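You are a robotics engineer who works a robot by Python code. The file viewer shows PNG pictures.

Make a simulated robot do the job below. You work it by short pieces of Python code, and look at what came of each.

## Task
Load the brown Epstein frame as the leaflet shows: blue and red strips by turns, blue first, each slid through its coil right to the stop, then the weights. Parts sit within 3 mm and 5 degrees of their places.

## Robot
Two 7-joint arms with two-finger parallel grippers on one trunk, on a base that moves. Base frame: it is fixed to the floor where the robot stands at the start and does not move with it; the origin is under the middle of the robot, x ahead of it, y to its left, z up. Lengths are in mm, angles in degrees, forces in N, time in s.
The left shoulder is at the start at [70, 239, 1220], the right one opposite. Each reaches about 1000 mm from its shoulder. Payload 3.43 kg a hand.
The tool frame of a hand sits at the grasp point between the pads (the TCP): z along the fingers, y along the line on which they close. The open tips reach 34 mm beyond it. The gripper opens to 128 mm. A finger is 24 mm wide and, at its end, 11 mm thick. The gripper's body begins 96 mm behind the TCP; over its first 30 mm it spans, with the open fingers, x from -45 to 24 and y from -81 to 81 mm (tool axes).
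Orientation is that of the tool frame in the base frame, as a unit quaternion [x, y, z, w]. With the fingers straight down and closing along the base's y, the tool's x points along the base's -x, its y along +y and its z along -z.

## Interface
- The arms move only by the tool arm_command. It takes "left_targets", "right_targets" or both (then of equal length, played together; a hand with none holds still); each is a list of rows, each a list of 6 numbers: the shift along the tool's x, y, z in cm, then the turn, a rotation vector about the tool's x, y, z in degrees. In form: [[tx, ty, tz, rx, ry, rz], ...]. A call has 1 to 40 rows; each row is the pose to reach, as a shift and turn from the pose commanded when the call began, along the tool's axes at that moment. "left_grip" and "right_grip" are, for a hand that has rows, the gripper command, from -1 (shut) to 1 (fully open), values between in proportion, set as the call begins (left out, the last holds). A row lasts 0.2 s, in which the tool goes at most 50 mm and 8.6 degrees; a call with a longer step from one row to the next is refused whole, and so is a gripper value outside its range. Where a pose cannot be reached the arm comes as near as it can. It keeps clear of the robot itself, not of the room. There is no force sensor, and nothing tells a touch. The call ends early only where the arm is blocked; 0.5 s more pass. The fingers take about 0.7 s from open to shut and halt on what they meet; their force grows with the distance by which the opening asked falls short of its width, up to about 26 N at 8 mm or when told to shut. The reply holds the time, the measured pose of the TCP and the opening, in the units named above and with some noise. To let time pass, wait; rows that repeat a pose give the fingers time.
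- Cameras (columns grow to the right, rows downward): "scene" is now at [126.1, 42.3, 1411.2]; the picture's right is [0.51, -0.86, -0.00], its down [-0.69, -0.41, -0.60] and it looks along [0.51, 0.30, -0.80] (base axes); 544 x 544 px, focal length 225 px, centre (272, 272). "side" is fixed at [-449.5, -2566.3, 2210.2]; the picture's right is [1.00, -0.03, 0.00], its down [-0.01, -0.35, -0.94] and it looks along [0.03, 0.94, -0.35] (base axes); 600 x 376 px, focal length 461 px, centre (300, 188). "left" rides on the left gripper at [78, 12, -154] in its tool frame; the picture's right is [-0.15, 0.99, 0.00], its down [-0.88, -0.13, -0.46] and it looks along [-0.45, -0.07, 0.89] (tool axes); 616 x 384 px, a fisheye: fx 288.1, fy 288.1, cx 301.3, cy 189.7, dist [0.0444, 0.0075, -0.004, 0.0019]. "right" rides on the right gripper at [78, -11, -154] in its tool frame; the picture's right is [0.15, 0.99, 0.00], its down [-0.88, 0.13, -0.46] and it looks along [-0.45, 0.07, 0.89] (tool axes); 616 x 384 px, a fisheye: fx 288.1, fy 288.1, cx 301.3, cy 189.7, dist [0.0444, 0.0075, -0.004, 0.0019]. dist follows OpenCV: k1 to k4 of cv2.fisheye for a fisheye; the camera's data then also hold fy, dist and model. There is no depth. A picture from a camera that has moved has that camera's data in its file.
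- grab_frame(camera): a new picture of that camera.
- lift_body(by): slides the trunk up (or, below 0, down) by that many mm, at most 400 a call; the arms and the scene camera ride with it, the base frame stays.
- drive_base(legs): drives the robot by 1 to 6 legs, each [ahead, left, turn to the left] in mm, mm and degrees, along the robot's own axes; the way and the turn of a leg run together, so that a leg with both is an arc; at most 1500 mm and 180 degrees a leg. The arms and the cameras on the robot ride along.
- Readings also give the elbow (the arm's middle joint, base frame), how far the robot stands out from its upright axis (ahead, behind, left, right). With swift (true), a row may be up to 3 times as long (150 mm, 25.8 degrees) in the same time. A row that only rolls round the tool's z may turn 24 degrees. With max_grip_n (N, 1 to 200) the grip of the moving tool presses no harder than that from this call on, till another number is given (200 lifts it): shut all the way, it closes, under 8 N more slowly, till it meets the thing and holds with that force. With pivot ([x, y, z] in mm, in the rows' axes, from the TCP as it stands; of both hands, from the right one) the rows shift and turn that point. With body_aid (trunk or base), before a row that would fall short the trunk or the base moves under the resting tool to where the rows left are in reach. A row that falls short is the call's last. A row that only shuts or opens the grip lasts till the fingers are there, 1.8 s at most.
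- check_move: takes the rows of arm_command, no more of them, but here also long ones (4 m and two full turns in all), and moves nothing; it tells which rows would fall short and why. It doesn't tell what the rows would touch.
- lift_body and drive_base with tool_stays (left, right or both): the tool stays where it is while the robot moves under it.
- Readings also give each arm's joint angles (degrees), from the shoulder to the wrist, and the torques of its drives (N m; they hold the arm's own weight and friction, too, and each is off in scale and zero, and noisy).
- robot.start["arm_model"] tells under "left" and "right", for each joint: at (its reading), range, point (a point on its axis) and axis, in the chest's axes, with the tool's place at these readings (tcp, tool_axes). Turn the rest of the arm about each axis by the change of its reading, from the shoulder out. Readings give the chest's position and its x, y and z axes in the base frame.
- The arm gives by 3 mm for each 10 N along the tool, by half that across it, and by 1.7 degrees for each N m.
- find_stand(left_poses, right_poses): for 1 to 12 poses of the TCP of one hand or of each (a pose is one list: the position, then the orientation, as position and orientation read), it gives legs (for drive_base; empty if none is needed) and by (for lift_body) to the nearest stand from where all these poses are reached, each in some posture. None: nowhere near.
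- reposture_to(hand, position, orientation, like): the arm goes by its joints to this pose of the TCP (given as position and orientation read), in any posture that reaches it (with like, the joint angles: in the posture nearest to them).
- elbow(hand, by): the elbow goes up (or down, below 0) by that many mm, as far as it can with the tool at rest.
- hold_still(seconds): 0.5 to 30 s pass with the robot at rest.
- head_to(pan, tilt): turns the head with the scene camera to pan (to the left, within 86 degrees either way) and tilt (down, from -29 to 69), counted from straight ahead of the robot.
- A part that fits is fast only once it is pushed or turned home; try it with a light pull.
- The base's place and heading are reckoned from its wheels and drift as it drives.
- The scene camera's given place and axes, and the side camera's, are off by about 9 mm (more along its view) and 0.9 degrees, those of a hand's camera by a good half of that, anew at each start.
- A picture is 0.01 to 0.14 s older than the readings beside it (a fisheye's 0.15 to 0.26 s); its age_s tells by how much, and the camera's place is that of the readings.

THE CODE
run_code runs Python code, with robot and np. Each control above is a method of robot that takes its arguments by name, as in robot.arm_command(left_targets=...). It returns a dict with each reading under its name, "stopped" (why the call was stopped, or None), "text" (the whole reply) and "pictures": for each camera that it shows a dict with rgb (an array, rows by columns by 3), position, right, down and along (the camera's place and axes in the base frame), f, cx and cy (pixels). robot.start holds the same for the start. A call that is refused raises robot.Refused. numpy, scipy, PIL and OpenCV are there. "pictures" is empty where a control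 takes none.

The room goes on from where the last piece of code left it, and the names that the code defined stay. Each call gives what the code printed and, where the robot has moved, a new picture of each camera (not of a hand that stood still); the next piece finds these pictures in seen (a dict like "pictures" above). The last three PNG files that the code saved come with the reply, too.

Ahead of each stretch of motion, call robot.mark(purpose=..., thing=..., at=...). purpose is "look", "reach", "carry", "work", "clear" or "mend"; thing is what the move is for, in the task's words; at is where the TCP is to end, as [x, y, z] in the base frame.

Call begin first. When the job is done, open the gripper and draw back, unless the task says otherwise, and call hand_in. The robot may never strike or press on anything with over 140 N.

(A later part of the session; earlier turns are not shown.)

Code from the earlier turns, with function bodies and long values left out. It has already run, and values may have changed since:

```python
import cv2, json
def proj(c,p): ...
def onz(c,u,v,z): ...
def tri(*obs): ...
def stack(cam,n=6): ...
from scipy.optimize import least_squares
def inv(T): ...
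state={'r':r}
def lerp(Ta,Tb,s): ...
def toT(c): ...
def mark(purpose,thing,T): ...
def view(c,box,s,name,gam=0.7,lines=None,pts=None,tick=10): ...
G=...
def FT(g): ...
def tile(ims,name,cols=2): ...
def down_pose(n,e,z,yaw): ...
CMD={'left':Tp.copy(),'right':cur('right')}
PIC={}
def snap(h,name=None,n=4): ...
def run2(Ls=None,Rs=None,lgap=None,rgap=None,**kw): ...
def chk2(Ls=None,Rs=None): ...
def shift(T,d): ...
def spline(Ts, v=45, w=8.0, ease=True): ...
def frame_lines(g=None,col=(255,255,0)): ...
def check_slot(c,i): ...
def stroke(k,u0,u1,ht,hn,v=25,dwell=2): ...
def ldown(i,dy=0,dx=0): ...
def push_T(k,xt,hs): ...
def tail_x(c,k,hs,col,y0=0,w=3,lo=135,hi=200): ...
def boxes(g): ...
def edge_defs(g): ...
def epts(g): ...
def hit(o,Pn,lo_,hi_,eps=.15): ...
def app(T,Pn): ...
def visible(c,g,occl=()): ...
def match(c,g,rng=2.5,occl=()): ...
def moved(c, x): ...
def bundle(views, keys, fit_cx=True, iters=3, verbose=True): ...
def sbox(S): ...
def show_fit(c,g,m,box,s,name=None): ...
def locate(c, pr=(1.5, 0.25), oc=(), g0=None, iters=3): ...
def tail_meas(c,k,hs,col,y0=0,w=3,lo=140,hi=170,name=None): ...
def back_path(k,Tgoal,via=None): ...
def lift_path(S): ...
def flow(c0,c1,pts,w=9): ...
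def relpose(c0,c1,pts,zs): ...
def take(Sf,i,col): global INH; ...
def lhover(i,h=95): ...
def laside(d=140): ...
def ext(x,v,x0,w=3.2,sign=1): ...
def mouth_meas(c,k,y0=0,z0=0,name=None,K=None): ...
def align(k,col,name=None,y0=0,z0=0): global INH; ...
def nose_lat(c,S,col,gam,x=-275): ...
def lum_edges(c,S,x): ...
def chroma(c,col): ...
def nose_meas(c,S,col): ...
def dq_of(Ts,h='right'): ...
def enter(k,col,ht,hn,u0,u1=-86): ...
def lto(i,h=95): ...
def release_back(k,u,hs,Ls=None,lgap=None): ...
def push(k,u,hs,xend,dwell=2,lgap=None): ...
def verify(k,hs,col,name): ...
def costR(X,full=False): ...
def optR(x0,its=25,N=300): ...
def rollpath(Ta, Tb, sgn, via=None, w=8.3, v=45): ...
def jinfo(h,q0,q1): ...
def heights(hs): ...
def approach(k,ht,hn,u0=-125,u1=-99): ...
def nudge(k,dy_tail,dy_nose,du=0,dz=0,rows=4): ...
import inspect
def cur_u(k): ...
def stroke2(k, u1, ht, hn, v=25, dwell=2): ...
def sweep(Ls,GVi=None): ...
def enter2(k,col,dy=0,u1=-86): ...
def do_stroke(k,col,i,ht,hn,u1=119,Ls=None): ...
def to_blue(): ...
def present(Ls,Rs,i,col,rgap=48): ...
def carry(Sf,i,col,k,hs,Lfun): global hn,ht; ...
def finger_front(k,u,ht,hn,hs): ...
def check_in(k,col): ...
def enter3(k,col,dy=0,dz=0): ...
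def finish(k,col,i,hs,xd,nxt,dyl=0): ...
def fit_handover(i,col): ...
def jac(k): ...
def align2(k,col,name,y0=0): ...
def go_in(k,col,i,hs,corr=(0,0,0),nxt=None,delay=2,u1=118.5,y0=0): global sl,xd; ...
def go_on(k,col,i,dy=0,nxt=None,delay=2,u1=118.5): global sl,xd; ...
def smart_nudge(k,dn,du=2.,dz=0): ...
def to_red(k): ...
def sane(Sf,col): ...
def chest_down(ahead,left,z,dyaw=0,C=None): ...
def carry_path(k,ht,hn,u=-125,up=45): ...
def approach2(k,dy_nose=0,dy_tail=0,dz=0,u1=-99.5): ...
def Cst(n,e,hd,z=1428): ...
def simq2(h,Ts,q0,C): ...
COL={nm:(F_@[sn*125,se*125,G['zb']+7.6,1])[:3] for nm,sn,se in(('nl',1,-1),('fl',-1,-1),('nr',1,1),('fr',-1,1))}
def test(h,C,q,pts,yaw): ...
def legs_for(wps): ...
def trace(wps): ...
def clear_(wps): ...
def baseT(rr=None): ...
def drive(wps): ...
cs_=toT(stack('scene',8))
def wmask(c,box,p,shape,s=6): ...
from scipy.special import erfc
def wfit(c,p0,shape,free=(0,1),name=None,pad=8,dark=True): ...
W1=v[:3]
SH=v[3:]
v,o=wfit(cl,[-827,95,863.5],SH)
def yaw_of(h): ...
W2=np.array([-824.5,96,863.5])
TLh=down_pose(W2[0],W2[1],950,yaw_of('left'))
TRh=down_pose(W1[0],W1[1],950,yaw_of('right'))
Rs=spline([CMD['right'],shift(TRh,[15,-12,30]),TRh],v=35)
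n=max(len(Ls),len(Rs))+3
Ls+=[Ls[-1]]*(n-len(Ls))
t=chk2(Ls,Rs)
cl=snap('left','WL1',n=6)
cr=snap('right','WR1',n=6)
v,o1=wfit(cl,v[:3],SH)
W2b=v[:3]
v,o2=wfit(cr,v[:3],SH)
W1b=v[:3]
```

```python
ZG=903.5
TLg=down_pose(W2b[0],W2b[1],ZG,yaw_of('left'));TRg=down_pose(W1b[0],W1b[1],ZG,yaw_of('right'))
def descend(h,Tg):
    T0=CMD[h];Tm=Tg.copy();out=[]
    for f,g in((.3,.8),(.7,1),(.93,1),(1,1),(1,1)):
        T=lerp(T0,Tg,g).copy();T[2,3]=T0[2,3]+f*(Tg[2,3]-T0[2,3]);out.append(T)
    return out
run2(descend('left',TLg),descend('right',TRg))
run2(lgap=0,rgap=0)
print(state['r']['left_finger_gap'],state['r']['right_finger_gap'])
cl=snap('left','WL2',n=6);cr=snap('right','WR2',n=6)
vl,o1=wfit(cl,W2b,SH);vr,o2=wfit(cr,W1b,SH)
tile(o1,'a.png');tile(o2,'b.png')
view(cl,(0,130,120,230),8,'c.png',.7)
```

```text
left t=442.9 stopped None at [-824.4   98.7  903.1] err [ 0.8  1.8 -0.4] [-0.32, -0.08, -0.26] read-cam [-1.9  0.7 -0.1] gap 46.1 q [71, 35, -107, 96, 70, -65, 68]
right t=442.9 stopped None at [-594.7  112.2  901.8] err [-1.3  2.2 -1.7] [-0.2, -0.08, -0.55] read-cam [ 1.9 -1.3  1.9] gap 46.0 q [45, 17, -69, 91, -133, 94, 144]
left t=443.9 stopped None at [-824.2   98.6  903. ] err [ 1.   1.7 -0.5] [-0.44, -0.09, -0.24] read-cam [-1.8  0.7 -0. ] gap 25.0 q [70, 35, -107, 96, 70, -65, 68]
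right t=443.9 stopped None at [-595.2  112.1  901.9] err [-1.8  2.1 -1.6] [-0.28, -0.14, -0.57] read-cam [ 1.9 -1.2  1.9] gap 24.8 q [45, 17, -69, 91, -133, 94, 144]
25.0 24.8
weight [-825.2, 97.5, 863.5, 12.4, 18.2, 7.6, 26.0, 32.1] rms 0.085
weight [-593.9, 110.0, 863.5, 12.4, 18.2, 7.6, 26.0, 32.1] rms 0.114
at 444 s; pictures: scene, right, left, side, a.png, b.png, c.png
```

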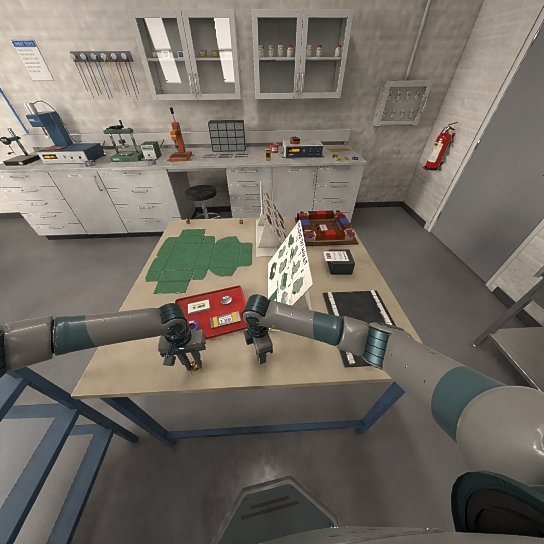

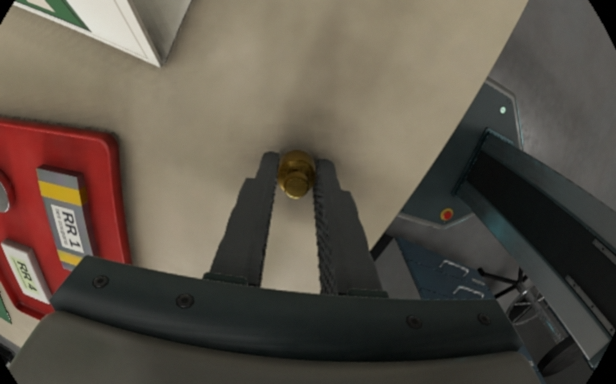

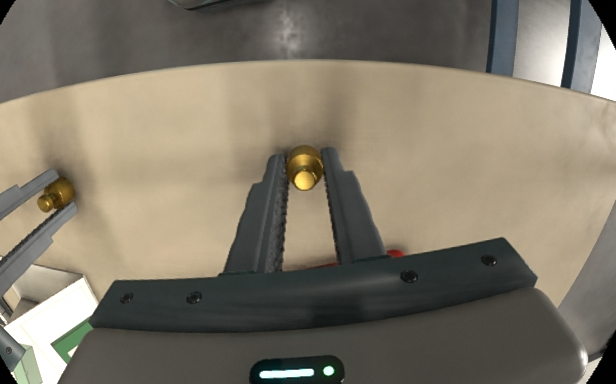

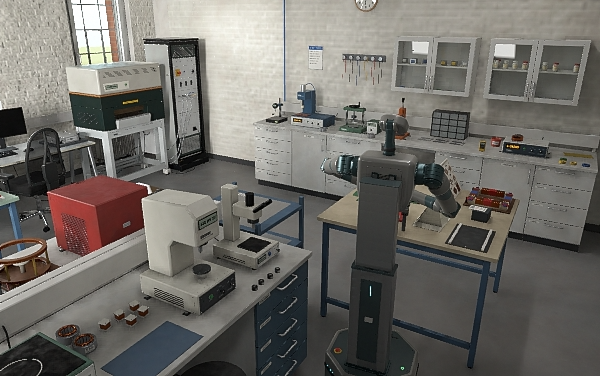

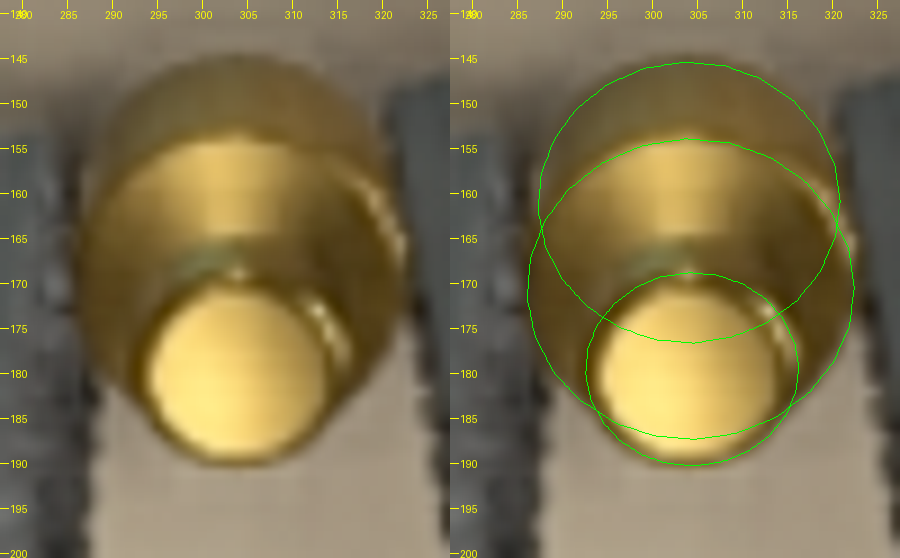

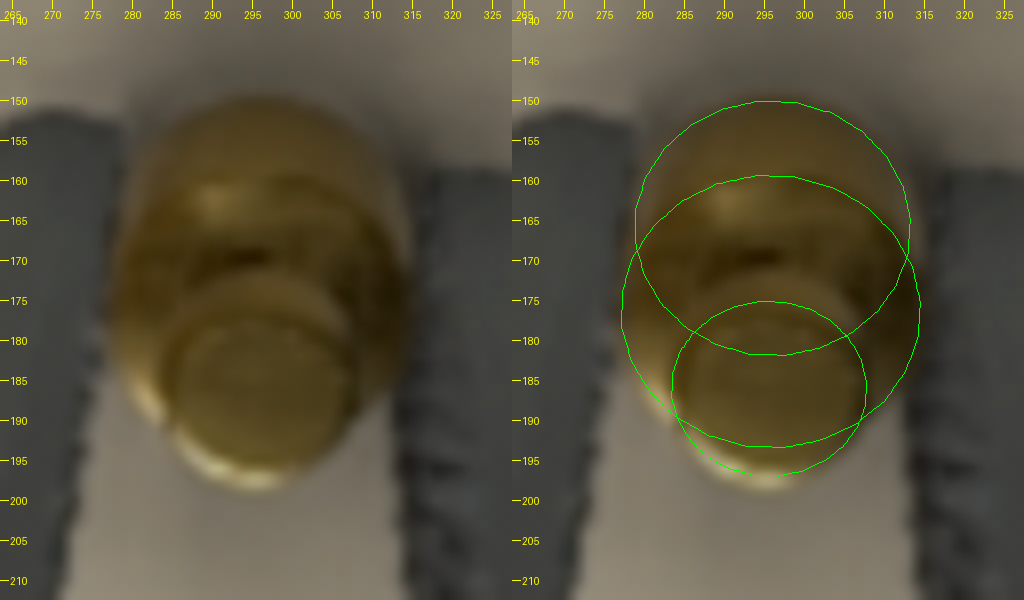

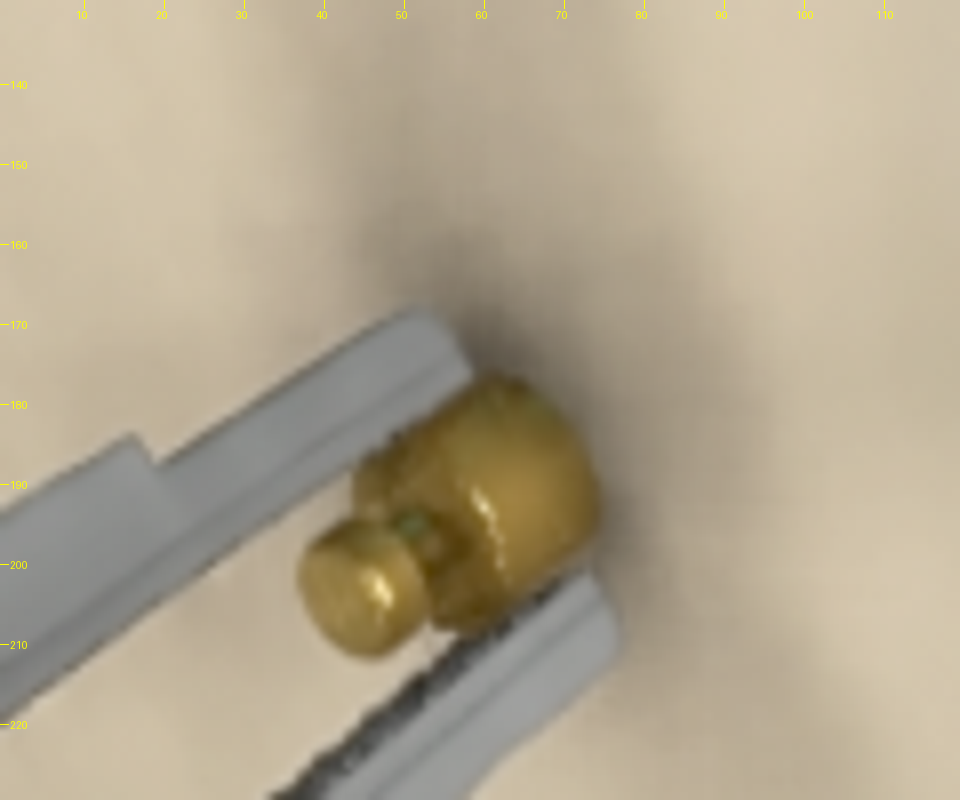

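```python
WIN={'left':(inv(CMD['left'])@np.r_[vl[:3],1])[:3],'right':(inv(CMD['right'])@np.r_[vr[:3],1])[:3]};print(WIN)
TLc=chest_down(460,130,1020);TRc=chest_down(440,-130,1020,100)
Ls=spline([CMD['left'],shift(CMD['left'],[0,0,45]),TLc],v=35);Rs=spline([CMD['right'],shift(CMD['right'],[0,-5,45]),TRc],v=35)
t=chk2(Ls,Rs);print(t);assert 'short' not in t
mark('carry','two weights to the left corners',COL['nl']+[0,0,40])
run2(Ls,Rs)
print(state['r']['left_finger_gap'],state['r']['right_finger_gap'],state['r']['stands out'])
def inhand(h,c):
    p=(c['T']@np.r_[WIN[h],1])[:3];v,o=wfit(c,p,SH);print(h,'in hand',(inv(c['T'])@np.r_[v[:3],1])[:3],'was',WIN[h]);return o
cl=snap('left','WL3',n=6);cr=snap('right','WR3',n=6)
tile(inhand('left',cl),'a.png');tile(inhand('right',cr),'b.png')
WP=[(20,-470,105),(445,-60,166),(380,800,180)];clear_(WP);print(np.round(legs_for(WP)))
CF=Cst(380,800,180)
test('left',CF,state['r']['left_joint angles'],[(-297,822,1020),(-297,822,954)],0)
for y in(90,100):test('right',CF,state['r']['right_joint angles'],[(-47,817,1020),(-47,817,954)],y)
```

```text
{'left': array([-0.6, -0. , 40. ]), 'right': array([-0.5, -0.1, 40. ])}
every row is in reach
left t=446.0 stopped None at [-755.2   16.8 1020.6] err [-0.9  3.3  0.6] [-0.46, -0.15, -0.09] read-cam [-1.1  0.2  0. ] gap 25.0 q [78, 35, -104, 120, 71, -77, 89]
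right t=446.0 stopped None at [-494.8   23.9 1020.6] err [-1.1  2.4  0.6] [-0.25, -0.16, -0.39] read-cam [ 0.7 -1.9  1.2] gap 24.8 q [46, 32, -65, 124, -122, 108, 159]
25.0 24.8 [534.0, 299.0, 533.0, 522.0]
weight [-754.3, 14.3, 980.0, 12.4, 18.2, 7.6, 26.0, 32.1] rms 0.119
left in hand [-0.8 -0.2 40. ] was [-0.6 -0.  40. ]
weight [-494.3, 21.6, 980.0, 12.4, 18.2, 7.6, 26.0, 32.1] rms 0.090
right in hand [-0.6 -0.3 40. ] was [-0.5 -0.1 40. ]
table clearance 365.0 365.0
[[-426. -452.   99. -623.  -16. -363.    3.]
 [-278. -464.  101. -491.  -35. -232.   -7.]
 [-129. -470.  103. -358.  -49. -100.  -11.]
 [  20. -470.  105. -224.  -58.   32.  -11.]
 [ 164. -414.  120. -180.  -82.   55.   32.]
 [ 288. -323.  136. -131.  -92.   65.   79.]
 [ 384. -202.  151.  -81.  -90.   63.  127.]
 [ 445.  -60.  166.  -33.  -74.   49.  173.]
 [ 449.  156.  170.  -28.  113.   39.  365.]
 [ 439.  372.  173.  -34.  300.   17.  555.]
 [ 416.  587.  176.  -52.  486.  -16.  744.]
 [ 380.  800.  180.  -81.  670.  -61.  930.]]
[[-145. -578.    9.]
 [ -17. -619.   61.]
 [ 170. -848.   14.]]
left (-297, 822, 954) 0 (array([  73.,    3., -100.,   56.,   82.,  -72.,   57.]), 26, np.float64(0.0), array([ -95.,  574., 1299.]), 1299) 26
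right (-47, 817, 954) 90 (array([  39.,   17.,  -69.,  112., -135.,  108.,  168.]), 0, np.float64(2.1), array([  41., 1134., 1111.]), 1111) 32
right (-47, 817, 954) 100 (array([  43.,   18.,  -73.,  112., -132.,  104.,  162.]), 3, np.float64(0.0), array([  24., 1142., 1129.]), 1129) 32
at 446 s; pictures: scene, right, left, side, a.png, b.png
```

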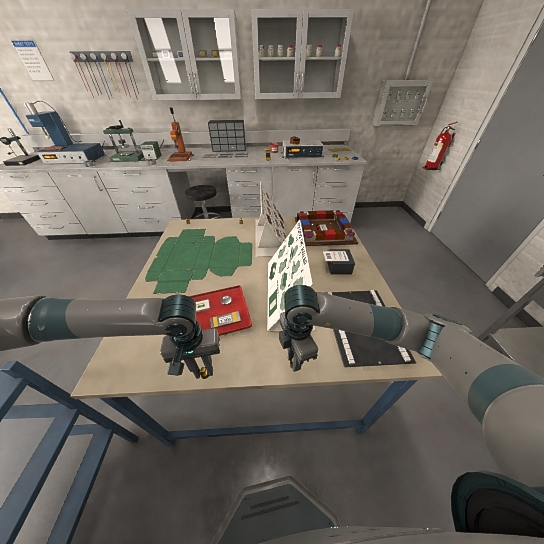

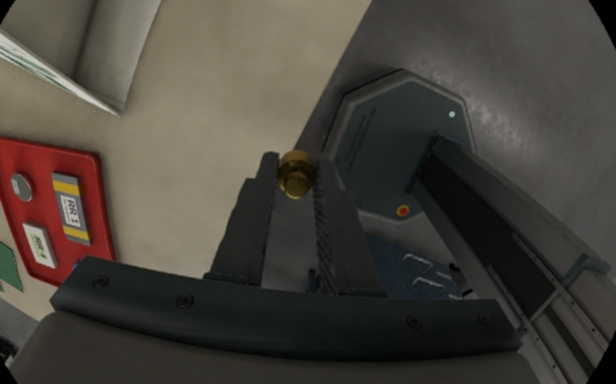

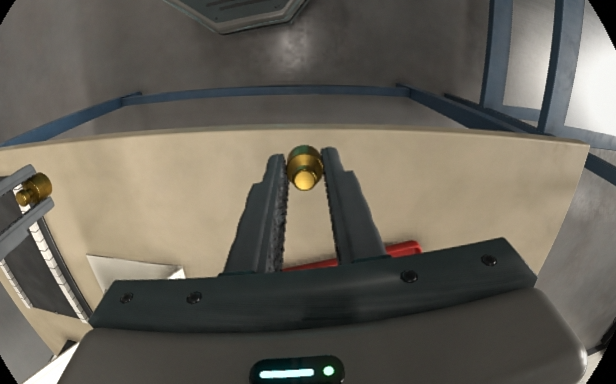

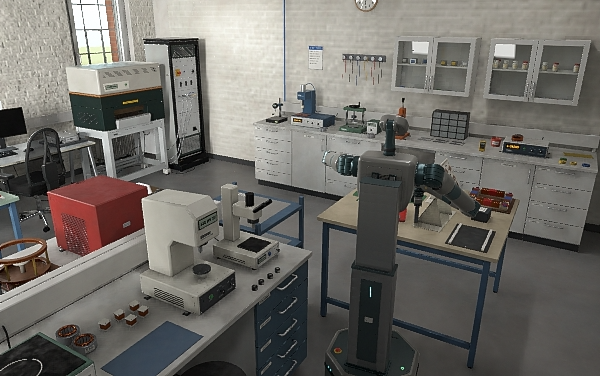

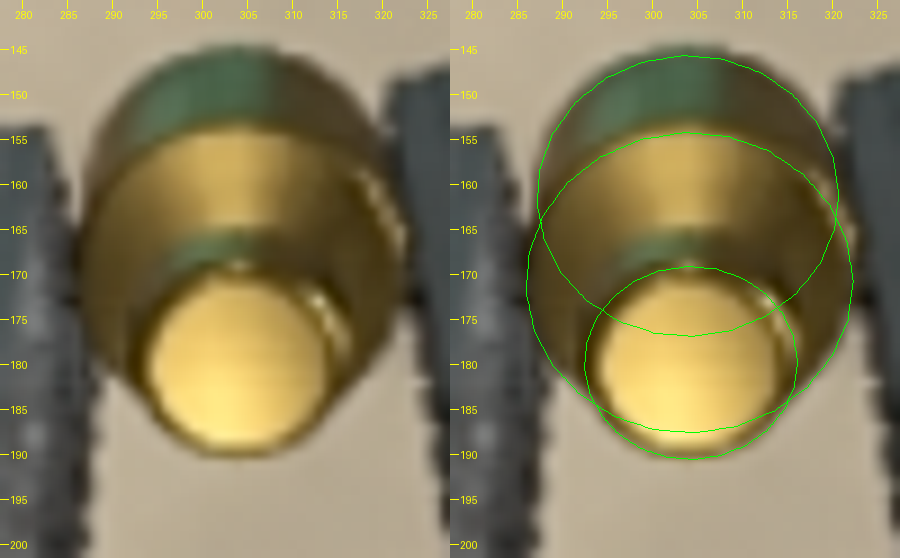

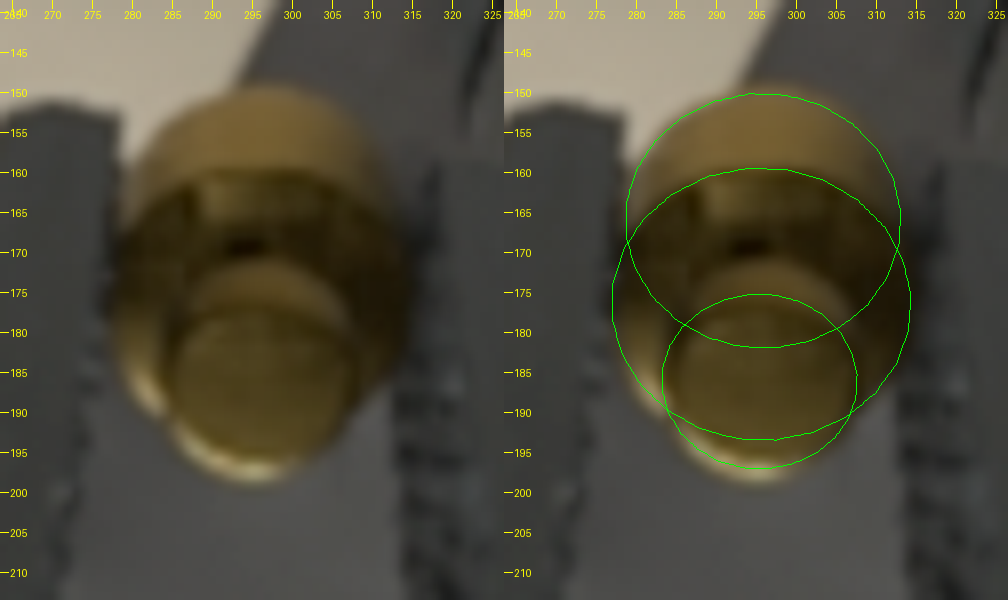

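```python
WP=[(20,-470,105),(445,-60,166),(390,800,180)]
rr=drive(WP)
state['r']=robot.hold_still(seconds=0.5)
cl=snap('left','WL4',n=6);cr=snap('right','WR4',n=6);cl['gap']=25;cr['gap']=25
view(cl,(0,0,616,384),2,'a.png',.7,lines=frame_lines(),tick=50);view(cr,(0,0,616,384),2,'b.png',.7,lines=frame_lines(),tick=50)
print(G)
```

```text
left t=456.8 stopped None at [ -70.3  653.5 1020.3] err [ 1.5 -3.4  0.3] [0.19, -0.39, 0.4] read-cam [-2.8  0.9  0.2] gap 25.0 q [78, 35, -104, 120, 71, -77, 89]
right t=456.8 stopped None at [ -48.3  916.1 1020.1] err [-0.7 -0.4  0.1] [0.16, -0.2, 0.18] read-cam [ 1.2 -0.1  1.5] gap 24.8 q [46, 32, -65, 124, -122, 108, 159]
None [395.8 780.1] 179.3 clock: 456.8
left_position: [1112.8, 435.7, 1020.5]
left_orientation: [0.96, -0.281, 0.003, -0.001]
left_finger_gap: 25.0
left_joint angles: [78.1, 34.8, -104.3, 120.4, 70.7, -77.1, 88.9]
left_joint t
{'cn': -170.0, 'ce': 944.6, 'psi': -1.0, 's': np.float64(125.03522996711862), 'bo': np.float64(142.22949613992375), 'bi': 95.2, 'zb': np.float64(907.1405527546798), 'zp': np.float64(873.7805975708433), 'hp': np.float64(168.24892341601347), 'tl': 95.0, 'tw': np.float64(19.901419567817292), 'zt': np.float64(923.2405527546798), 'iw': np.float64(16.18741011726362), 'zr': np.float64(919.723044171509), 'sd': np.float64(151.09193615714548), 'st': np.float64(8.202378623993152), 'sw': np.float64(11.20755686306111), 'zs': np.float64(919.1930209469853), 'sx': np.float64(60.188774517374355), 'fz': np.float64(30.21114929556998), 'fw': np.float64(11.629704062462348), 'wl': np.float64(87.3632810414189), 'ww': np.float64(23.701796020703057), 'zw': np.float64(926.8302862818999), 'zw0': np.float64(886.2402605473609), 'tpl': np.float64(29.261036474697704), 'tp': 10.0}
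at 457 s; pictures: scene, right, left, side, a.png, b.png
```

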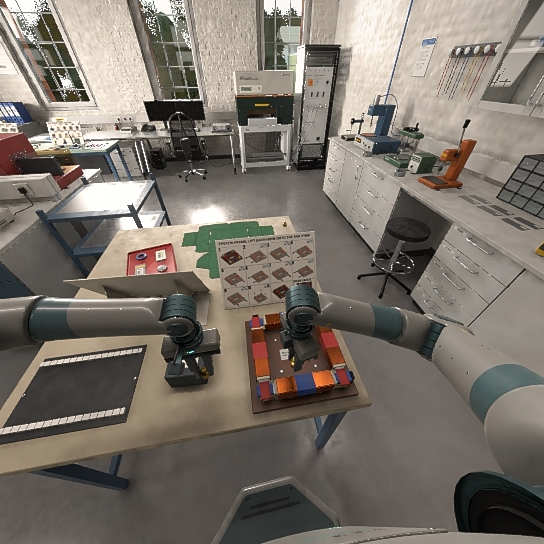

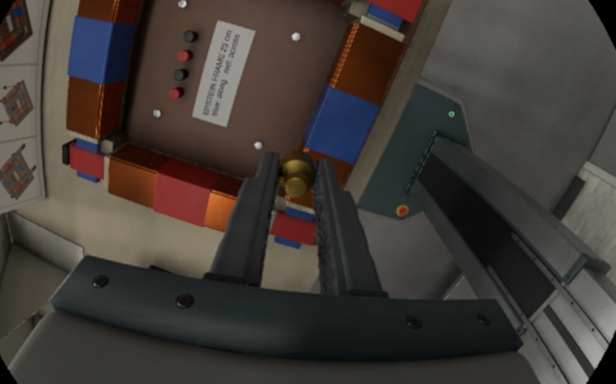

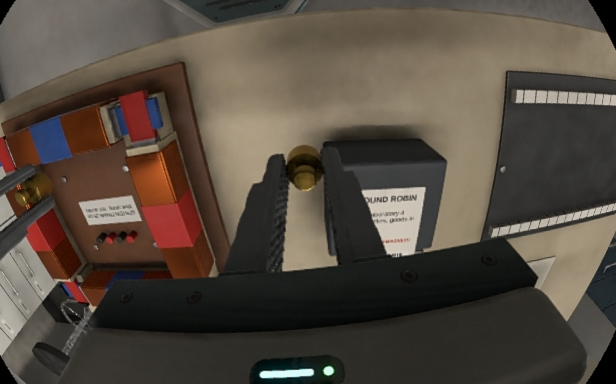

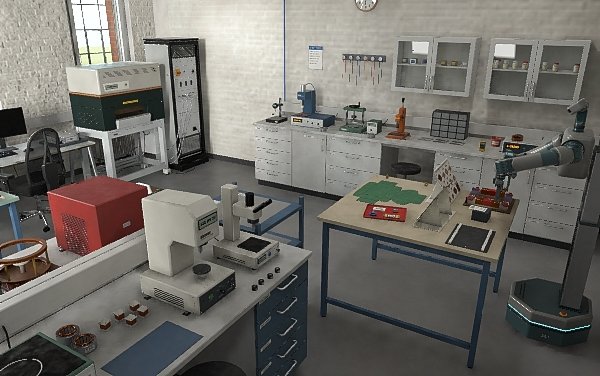

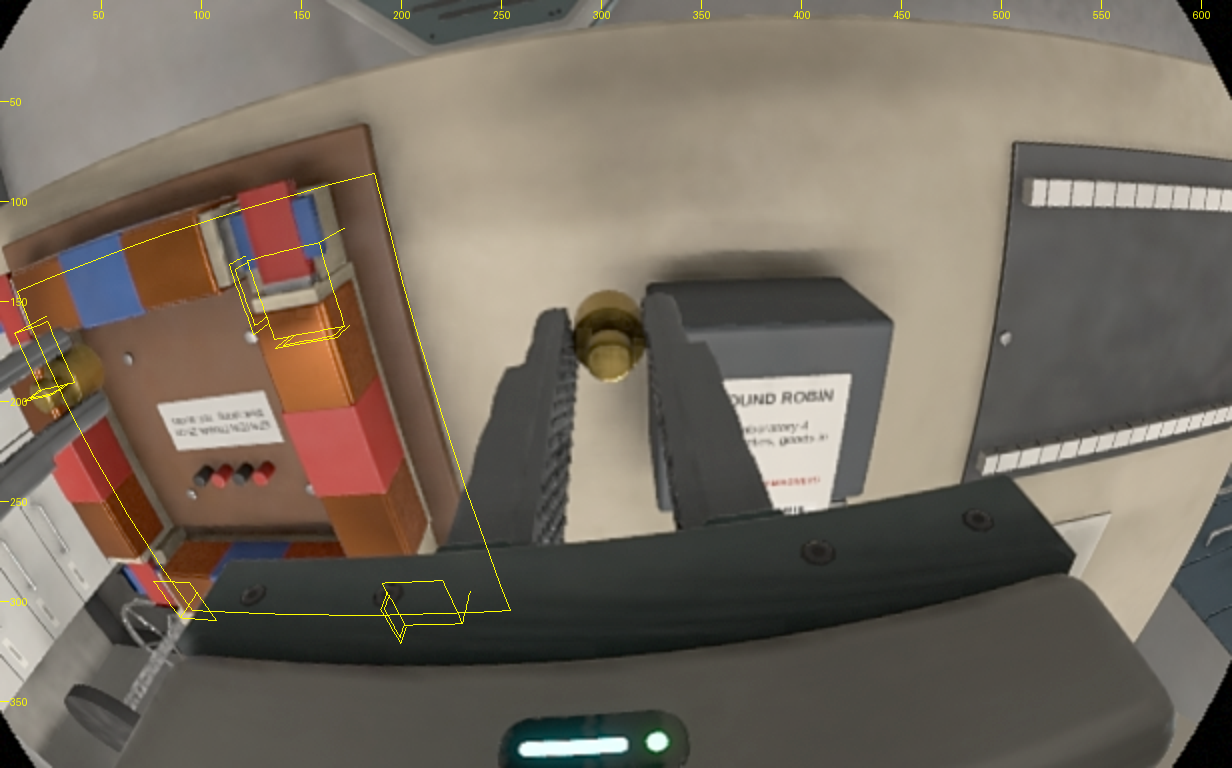

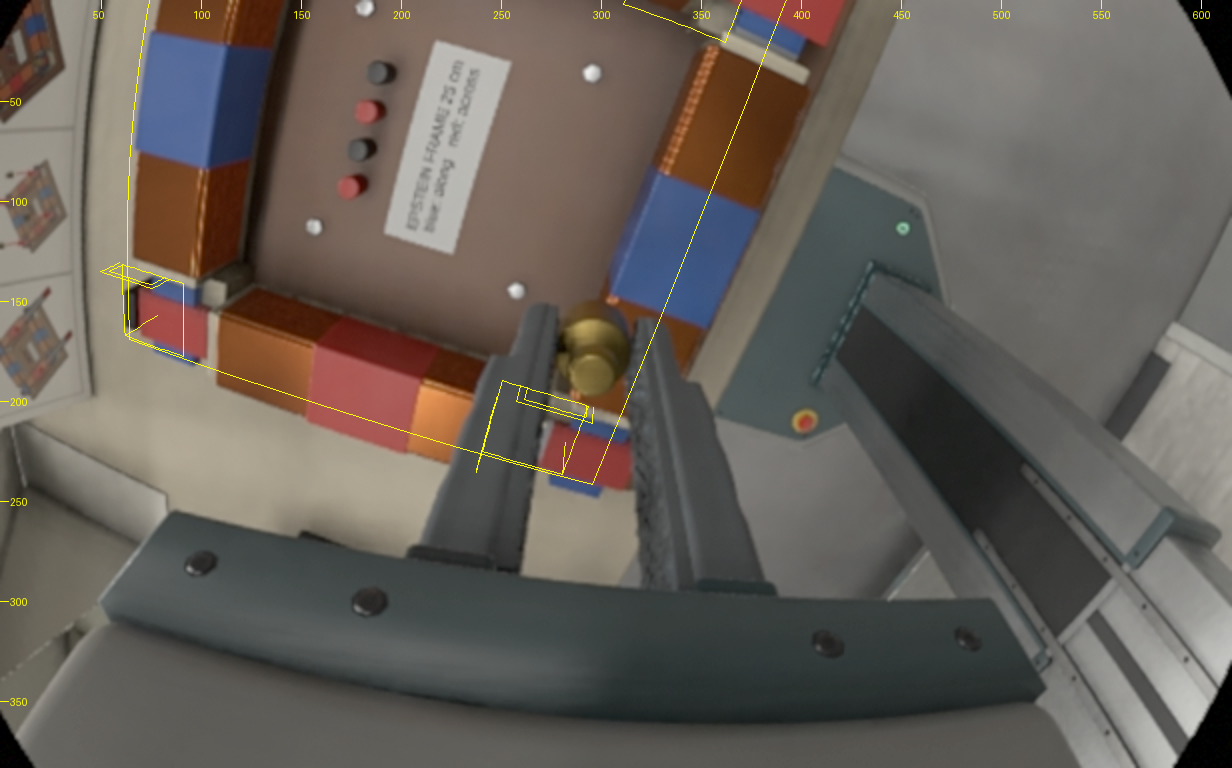

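```python
sc=np.array([onz(cr,u,v,876) for u,v in((295.5,36),(257.5,144.5),(156.5,113),(181.5,3.5))]);print(sc,sc.mean(0))
d=(sc[0]+sc[3]-sc[1]-sc[2])/2;print('psi',np.degrees(np.arctan2(-d[0],d[1])))
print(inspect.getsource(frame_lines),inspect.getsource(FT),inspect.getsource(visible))
```

```text
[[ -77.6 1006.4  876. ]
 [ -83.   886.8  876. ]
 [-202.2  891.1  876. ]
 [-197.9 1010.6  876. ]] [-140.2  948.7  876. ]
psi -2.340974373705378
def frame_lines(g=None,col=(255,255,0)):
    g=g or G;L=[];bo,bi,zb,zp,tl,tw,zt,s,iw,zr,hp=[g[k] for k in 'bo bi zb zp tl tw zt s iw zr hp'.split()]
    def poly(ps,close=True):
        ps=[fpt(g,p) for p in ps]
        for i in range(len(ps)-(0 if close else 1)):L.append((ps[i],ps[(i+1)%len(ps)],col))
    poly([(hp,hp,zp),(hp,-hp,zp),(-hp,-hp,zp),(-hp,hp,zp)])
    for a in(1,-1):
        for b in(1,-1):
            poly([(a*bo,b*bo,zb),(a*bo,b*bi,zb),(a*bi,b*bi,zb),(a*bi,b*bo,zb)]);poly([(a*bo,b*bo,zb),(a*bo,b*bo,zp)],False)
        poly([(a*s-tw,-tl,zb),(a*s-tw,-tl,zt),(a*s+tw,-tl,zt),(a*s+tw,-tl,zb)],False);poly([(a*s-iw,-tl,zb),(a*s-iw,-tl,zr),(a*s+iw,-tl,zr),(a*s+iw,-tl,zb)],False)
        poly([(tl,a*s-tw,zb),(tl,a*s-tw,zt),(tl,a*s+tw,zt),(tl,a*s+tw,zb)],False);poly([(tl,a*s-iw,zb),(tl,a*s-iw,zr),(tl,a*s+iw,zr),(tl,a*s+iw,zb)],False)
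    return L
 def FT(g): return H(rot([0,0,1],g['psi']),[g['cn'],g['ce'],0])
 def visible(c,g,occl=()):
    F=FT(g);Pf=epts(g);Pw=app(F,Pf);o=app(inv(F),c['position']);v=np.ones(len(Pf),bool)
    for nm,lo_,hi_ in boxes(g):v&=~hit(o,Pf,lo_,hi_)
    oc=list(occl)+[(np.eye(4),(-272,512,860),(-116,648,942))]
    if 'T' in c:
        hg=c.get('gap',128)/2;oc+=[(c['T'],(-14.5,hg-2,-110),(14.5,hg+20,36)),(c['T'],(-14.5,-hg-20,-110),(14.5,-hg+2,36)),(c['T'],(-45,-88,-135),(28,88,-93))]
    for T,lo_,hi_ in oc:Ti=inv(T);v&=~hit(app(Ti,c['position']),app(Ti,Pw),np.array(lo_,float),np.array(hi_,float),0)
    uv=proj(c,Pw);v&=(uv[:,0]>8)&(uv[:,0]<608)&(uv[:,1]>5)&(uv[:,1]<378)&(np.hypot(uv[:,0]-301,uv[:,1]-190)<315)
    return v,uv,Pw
at 457 s; pictures: none, as the robot has not moved
```

```python
G0=dict(G);G.update(cn=-140.2,ce=948.7,psi=-2.3)
def wbox(h,c): return (c['T'],(-15,-15,5),(15,15,42))
def handbox(h): return (CMD[h],(-50,-90,-260),(105,90,45))
def loc2(h,c,pr=(2.5,.3),iters=3):
    o='right' if h=='left' else 'left'
    return locate(c,pr,oc=(wbox(h,c),handbox(o)),iters=iters)
ccr,xr=loc2('right',cr);ccl,xl=loc2('left',cl)
ccr,x2=loc2('right',ccr);xr=xr+x2;ccl,x2=loc2('left',ccl);xl=xl+x2;print(xr,xl)
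view(ccl,(0,40,260,300),4,'a.png',.7,lines=frame_lines(),tick=20);view(ccr,(40,0,440,280),3,'b.png',.7,lines=frame_lines(),tick=20)
```

```text
locate 119 med 0.28 [-0.16, 0.1, 0.68, 0.08, 0.18, 0.03]
locate 66 med 0.38 [-2.44, -3.05, 1.0, 0.13, -0.62, -0.07]
locate 119 med 0.25 [0.07, -0.11, -0.02, 0.06, 0.04, -0.01]
locate 72 med 0.47 [-0.14, 0.24, -2.25, 0.24, -0.02, 0.32]
[-0.1 -0.   0.7  0.1  0.2  0. ] [-2.6 -2.8 -1.2  0.4 -0.6  0.3]
at 457 s; pictures: a.png, b.png
```

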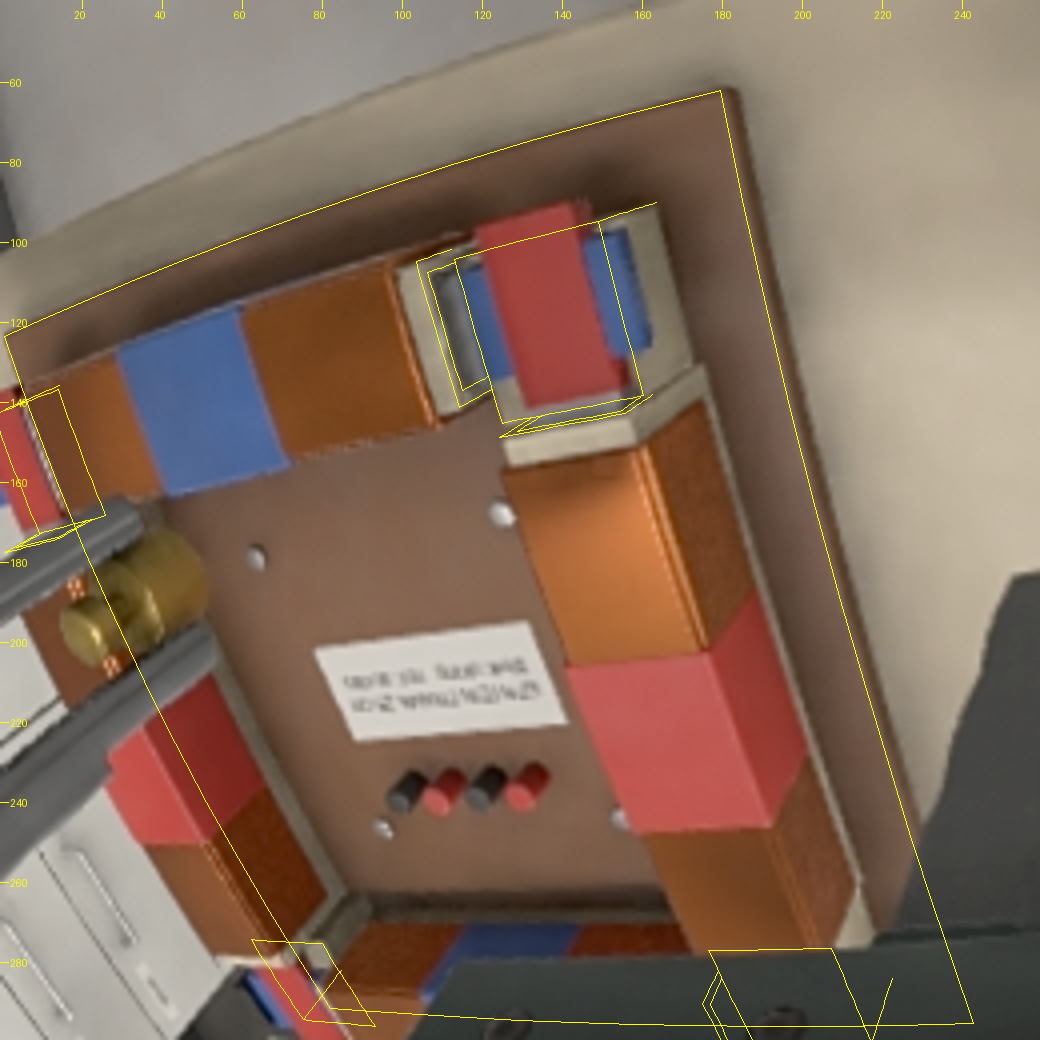

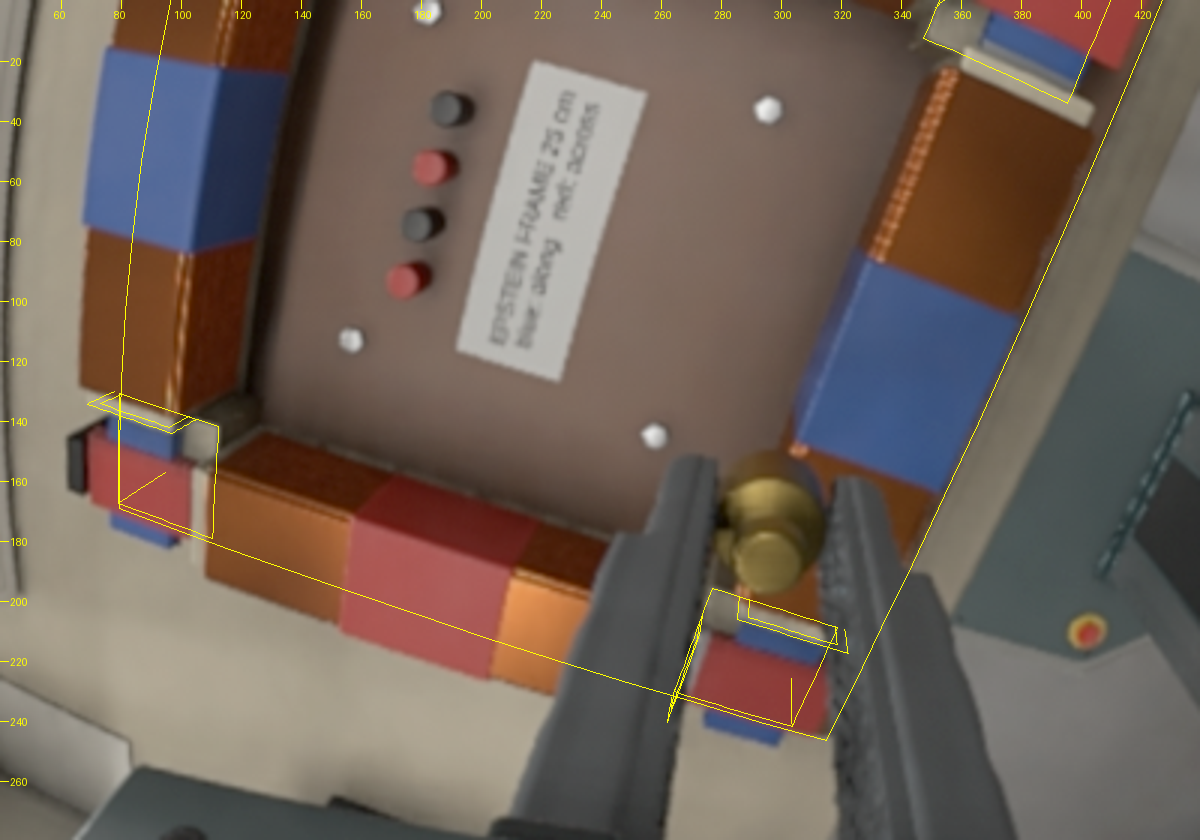

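```python
ZS=G['zb']+7.6
def corner(nm):
    sn=1 if nm[0]=='n' else -1;se=1 if nm[1]=='r' else -1
    return (FT(G)@[sn*125,se*125,ZS,1])[:3]
def wpose(h,p,yaw):
    T=down_pose(0,0,0,yaw);T[:3,3]=np.array(p)-T[:3,:3]@WIN[h];return T
YW={'left':G['psi'],'right':G['psi']+97};TG={'left':'fl','right':'nl'}
OFF={'left':np.array([2.,2.5,0]),'right':np.zeros(3)}
Hv={h:wpose(h,corner(TG[h])+OFF[h]+[0,0,18],YW[h]) for h in YW}
Ls=spline([CMD['left'],shift(Hv['left'],[10,-8,25]),Hv['left']],v=40);Rs=spline([CMD['right'],shift(Hv['right'],[0,5,25]),Hv['right']],v=25)
n=max(len(Ls),len(Rs))+4;Ls+=[Ls[-1]]*(n-len(Ls))
t=chk2(Ls,Rs);print(t,len(Ls),len(Rs));assert 'short' not in t
print(np.round([T[:3,3] for T in Ls[:-4]]),np.round([T[:3,3] for T in Rs]))
mark('carry','two weights onto the left corners',Hv['right'][:3,3]-[0,0,18])
run2(Ls,Rs)
def wmeas(h,name):
    c=snap(h,name,n=6);c['gap']=25
    cc,x=loc2(h,c);cc,x2=loc2(h,cc)
    p=(cc['T']@np.r_[WIN[h],1])[:3];d=(inv(FT(G))[:3,:3]@(p-corner(TG[h])));print(h,'weight bottom from its place (frame axes)',d,'tilt',np.round(np.degrees(cc['T'][:2,2]),2).tolist())
    q=corner(TG[h]);F=FT(G)[:3,:3];g=lambda a,b,z=0:q+F@[a,b,z];cy=(0,255,255)
    L=[(g(-24,-15),g(24,-15),cy),(g(-24,15),g(24,15),cy),(g(-15,-24,-1),g(-15,24,-1),cy),(g(15,-24,-1),g(15,24,-1),cy)]
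    u,v=proj(cc,q);im=view(cc,(int(u)-75,int(v)-70,int(u)+75,int(v)+60),5,None,.7,lines=frame_lines()+L,tick=10)
    PIC[name+'c']=cc;return p-q,im
dl,i1=wmeas('left','WL5');dr,i2=wmeas('right','WR5');tile([i1,i2],'a.png')
```

```text
every row is in reach 12 6
[[ -86.  670. 1018.]
 [-116.  696. 1015.]
 [-145.  723. 1011.]
 [-174.  749. 1008.]
 [-204.  775. 1004.]
 [-233.  801. 1001.]
 [-260.  826.  990.]
 [-267.  831.  973.]] [[ -44.  905. 1017.]
 [ -37.  882. 1012.]
 [ -31.  860. 1006.]
 [ -24.  837. 1001.]
 [ -20.  822.  985.]
 [ -20.  819.  973.]]
left t=460.6 stopped None at [-270.6  827.5  970.7] err [-3.1 -3.7 -2. ] [0.08, -0.23, 0.19] read-cam [ 0.4 -0.3  0.7] gap 25.0 q [75, 3, -100, 62, 81, -74, 60]
right t=460.6 stopped None at [-20.9 817.5 972. ] err [-0.7 -1.8 -0.8] [0.05, -0.16, -0.07] read-cam [0.9 1.2 0.7] gap 24.8 q [42, 19, -71, 118, -132, 109, 168]
locate 43 med 0.30 [0.48, 5.01, -1.82, -0.18, -0.02, 0.11]
locate 47 med 0.35 [-0.03, 0.24, -0.13, -0.04, -0.03, -0.01]
left weight bottom from its place (frame axes) [ 2.2  7.7 16.1] tilt [0.06, -0.21]
locate 50 med 0.15 [0.0, 0.75, 0.92, -0.04, -0.07, -0.06]
locate 50 med 0.15 [-0.07, 0.05, 0.06, -0.05, -0.06, -0.01]
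right weight bottom from its place (frame axes) [-0.   0.7 19. ] tilt [0.12, -0.09]
at 461 s; pictures: scene, right, left, side, a.png
```

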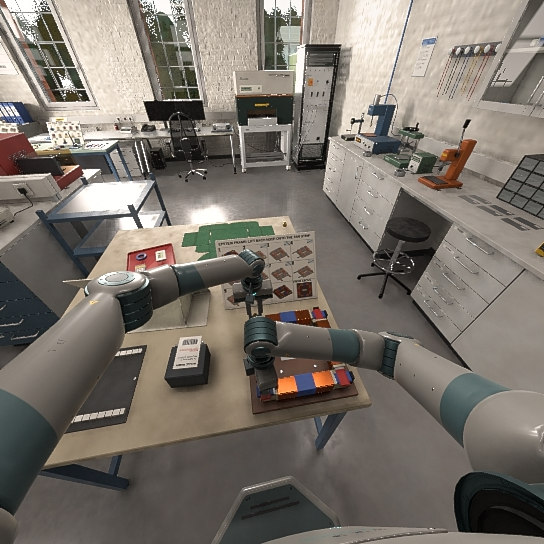

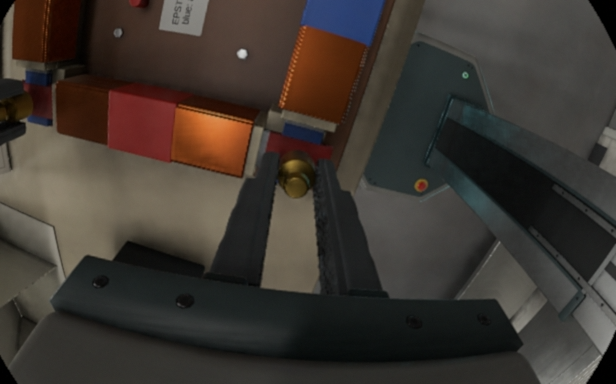

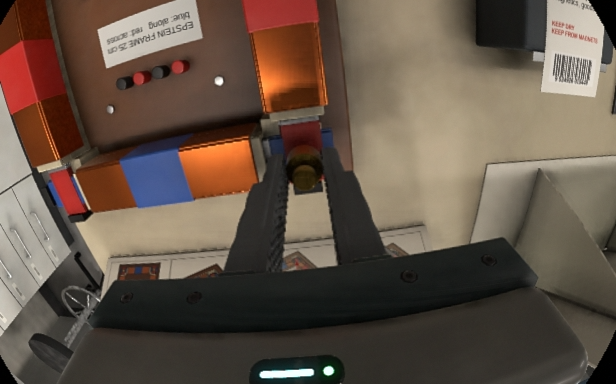

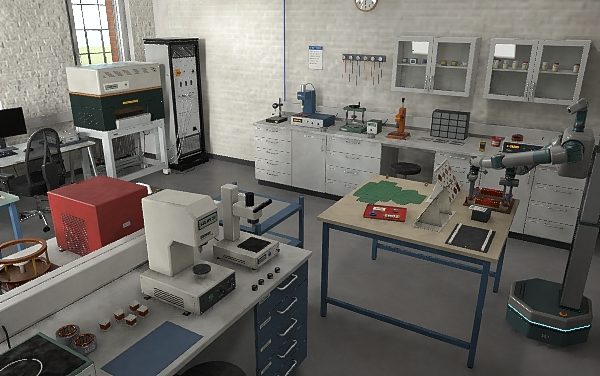

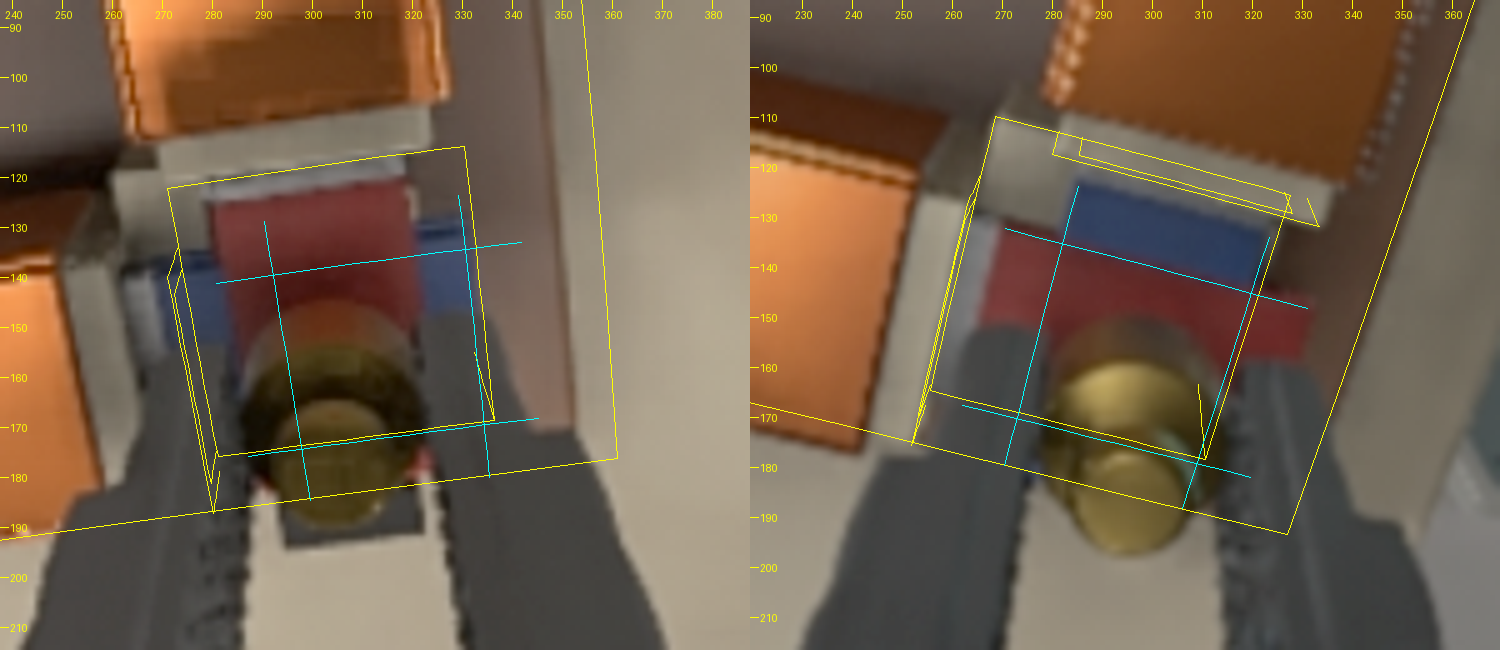

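```python
import inspect
c=PIC['WL5'];c['gap']=25
best=[]
for x0 in ([0,0,0],[0,-2,0],[0,-4,0],[2,-2,0],[-2,-2,0],[0,-2,2],[0,2,0]):
    c0=moved(c,np.r_[x0,0,0,0.])
    cc,x=loc2('left',c0);cc,x2=loc2('left',cc)
    p=(cc['T']@np.r_[WIN['left'],1])[:3];d=(inv(FT(G))[:3,:3]@(p-corner('fl')));print(x0,np.round(d,1),np.round(np.degrees(cc['T'][:2,2]),2))
    best.append(cc)
def ov(cc,h,name=None,s=5):
    q=corner(TG[h]);F=FT(G)[:3,:3];g=lambda a,b,z=0:q+F@[a,b,z];cy=(0,255,255)
    L=[(g(-24,-15),g(24,-15),cy),(g(-24,15),g(24,15),cy),(g(-15,-24,-1),g(-15,24,-1),cy),(g(15,-24,-1),g(15,24,-1),cy)]
    u,v=proj(cc,q);return view(cc,(int(u)-75,int(v)-70,int(u)+75,int(v)+60),s,name,.7,lines=frame_lines()+L,tick=10)
view(best[1],(0,0,616,384),2,'a.png',.7,lines=frame_lines())
ov(best[1],'left','b.png')
```

```text
locate 43 med 0.30 [0.48, 5.01, -1.82, -0.18, -0.02, 0.11]
locate 47 med 0.35 [-0.03, 0.24, -0.13, -0.04, -0.03, -0.01]
[0, 0, 0] [ 2.2  7.7 16.1] [ 0.1 -0.2]
locate 103 med 0.20 [-2.84, -1.7, -1.54, 0.08, 0.28, 0.22]
locate 119 med 0.18 [-0.44, -0.14, 0.22, -0.02, -0.09, -0.09]
[0, -2, 0] [-1.3 -1.4 16.7] [-0.2  0.1]
locate 116 med 0.17 [-3.28, 0.17, -1.27, 0.04, 0.15, 0.14]
locate 120 med 0.18 [-0.01, -0.03, 0.04, -0.0, 0.0, -0.0]
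[0, -4, 0] [-1.4 -1.4 16.8] [-0.1  0. ]
locate 72 med 0.30 [1.57, -2.29, 0.22, -0.35, -0.34, 0.01]
locate 72 med 0.29 [-0.02, -0.0, 0.25, -0.07, -0.06, 0.02]
[2, -2, 0] [ 5.9 -1.8 18.5] [ 0.4 -0.4]
locate 120 med 0.18 [-1.32, -1.83, -1.21, 0.02, 0.13, 0.13]
locate 120 med 0.18 [0.02, -0.03, -0.0, 0.01, 0.02, 0.0]
[-2, -2, 0] [-1.4 -1.4 16.8] [-0.1  0. ]
locate 95 med 0.73 [-0.66, -3.66, -6.03, 1.92, -0.06, 0.86]
locate 95 med 0.70 [-0.03, -0.0, -0.11, 0.02, -0.02, -0.0]
[0, -2, 2] [ 1.4 -1.8 13.9] [0.1 1.9]
locate 47 med 0.36 [0.44, 3.17, -2.13, -0.14, -0.03, 0.07]
locate 48 med 0.34 [-0.07, 0.17, 0.14, -0.07, -0.01, 0.0]
[0, 2, 0] [ 2.1  7.8 16. ] [ 0.1 -0.2]
at 461 s; pictures: a.png, b.png
```

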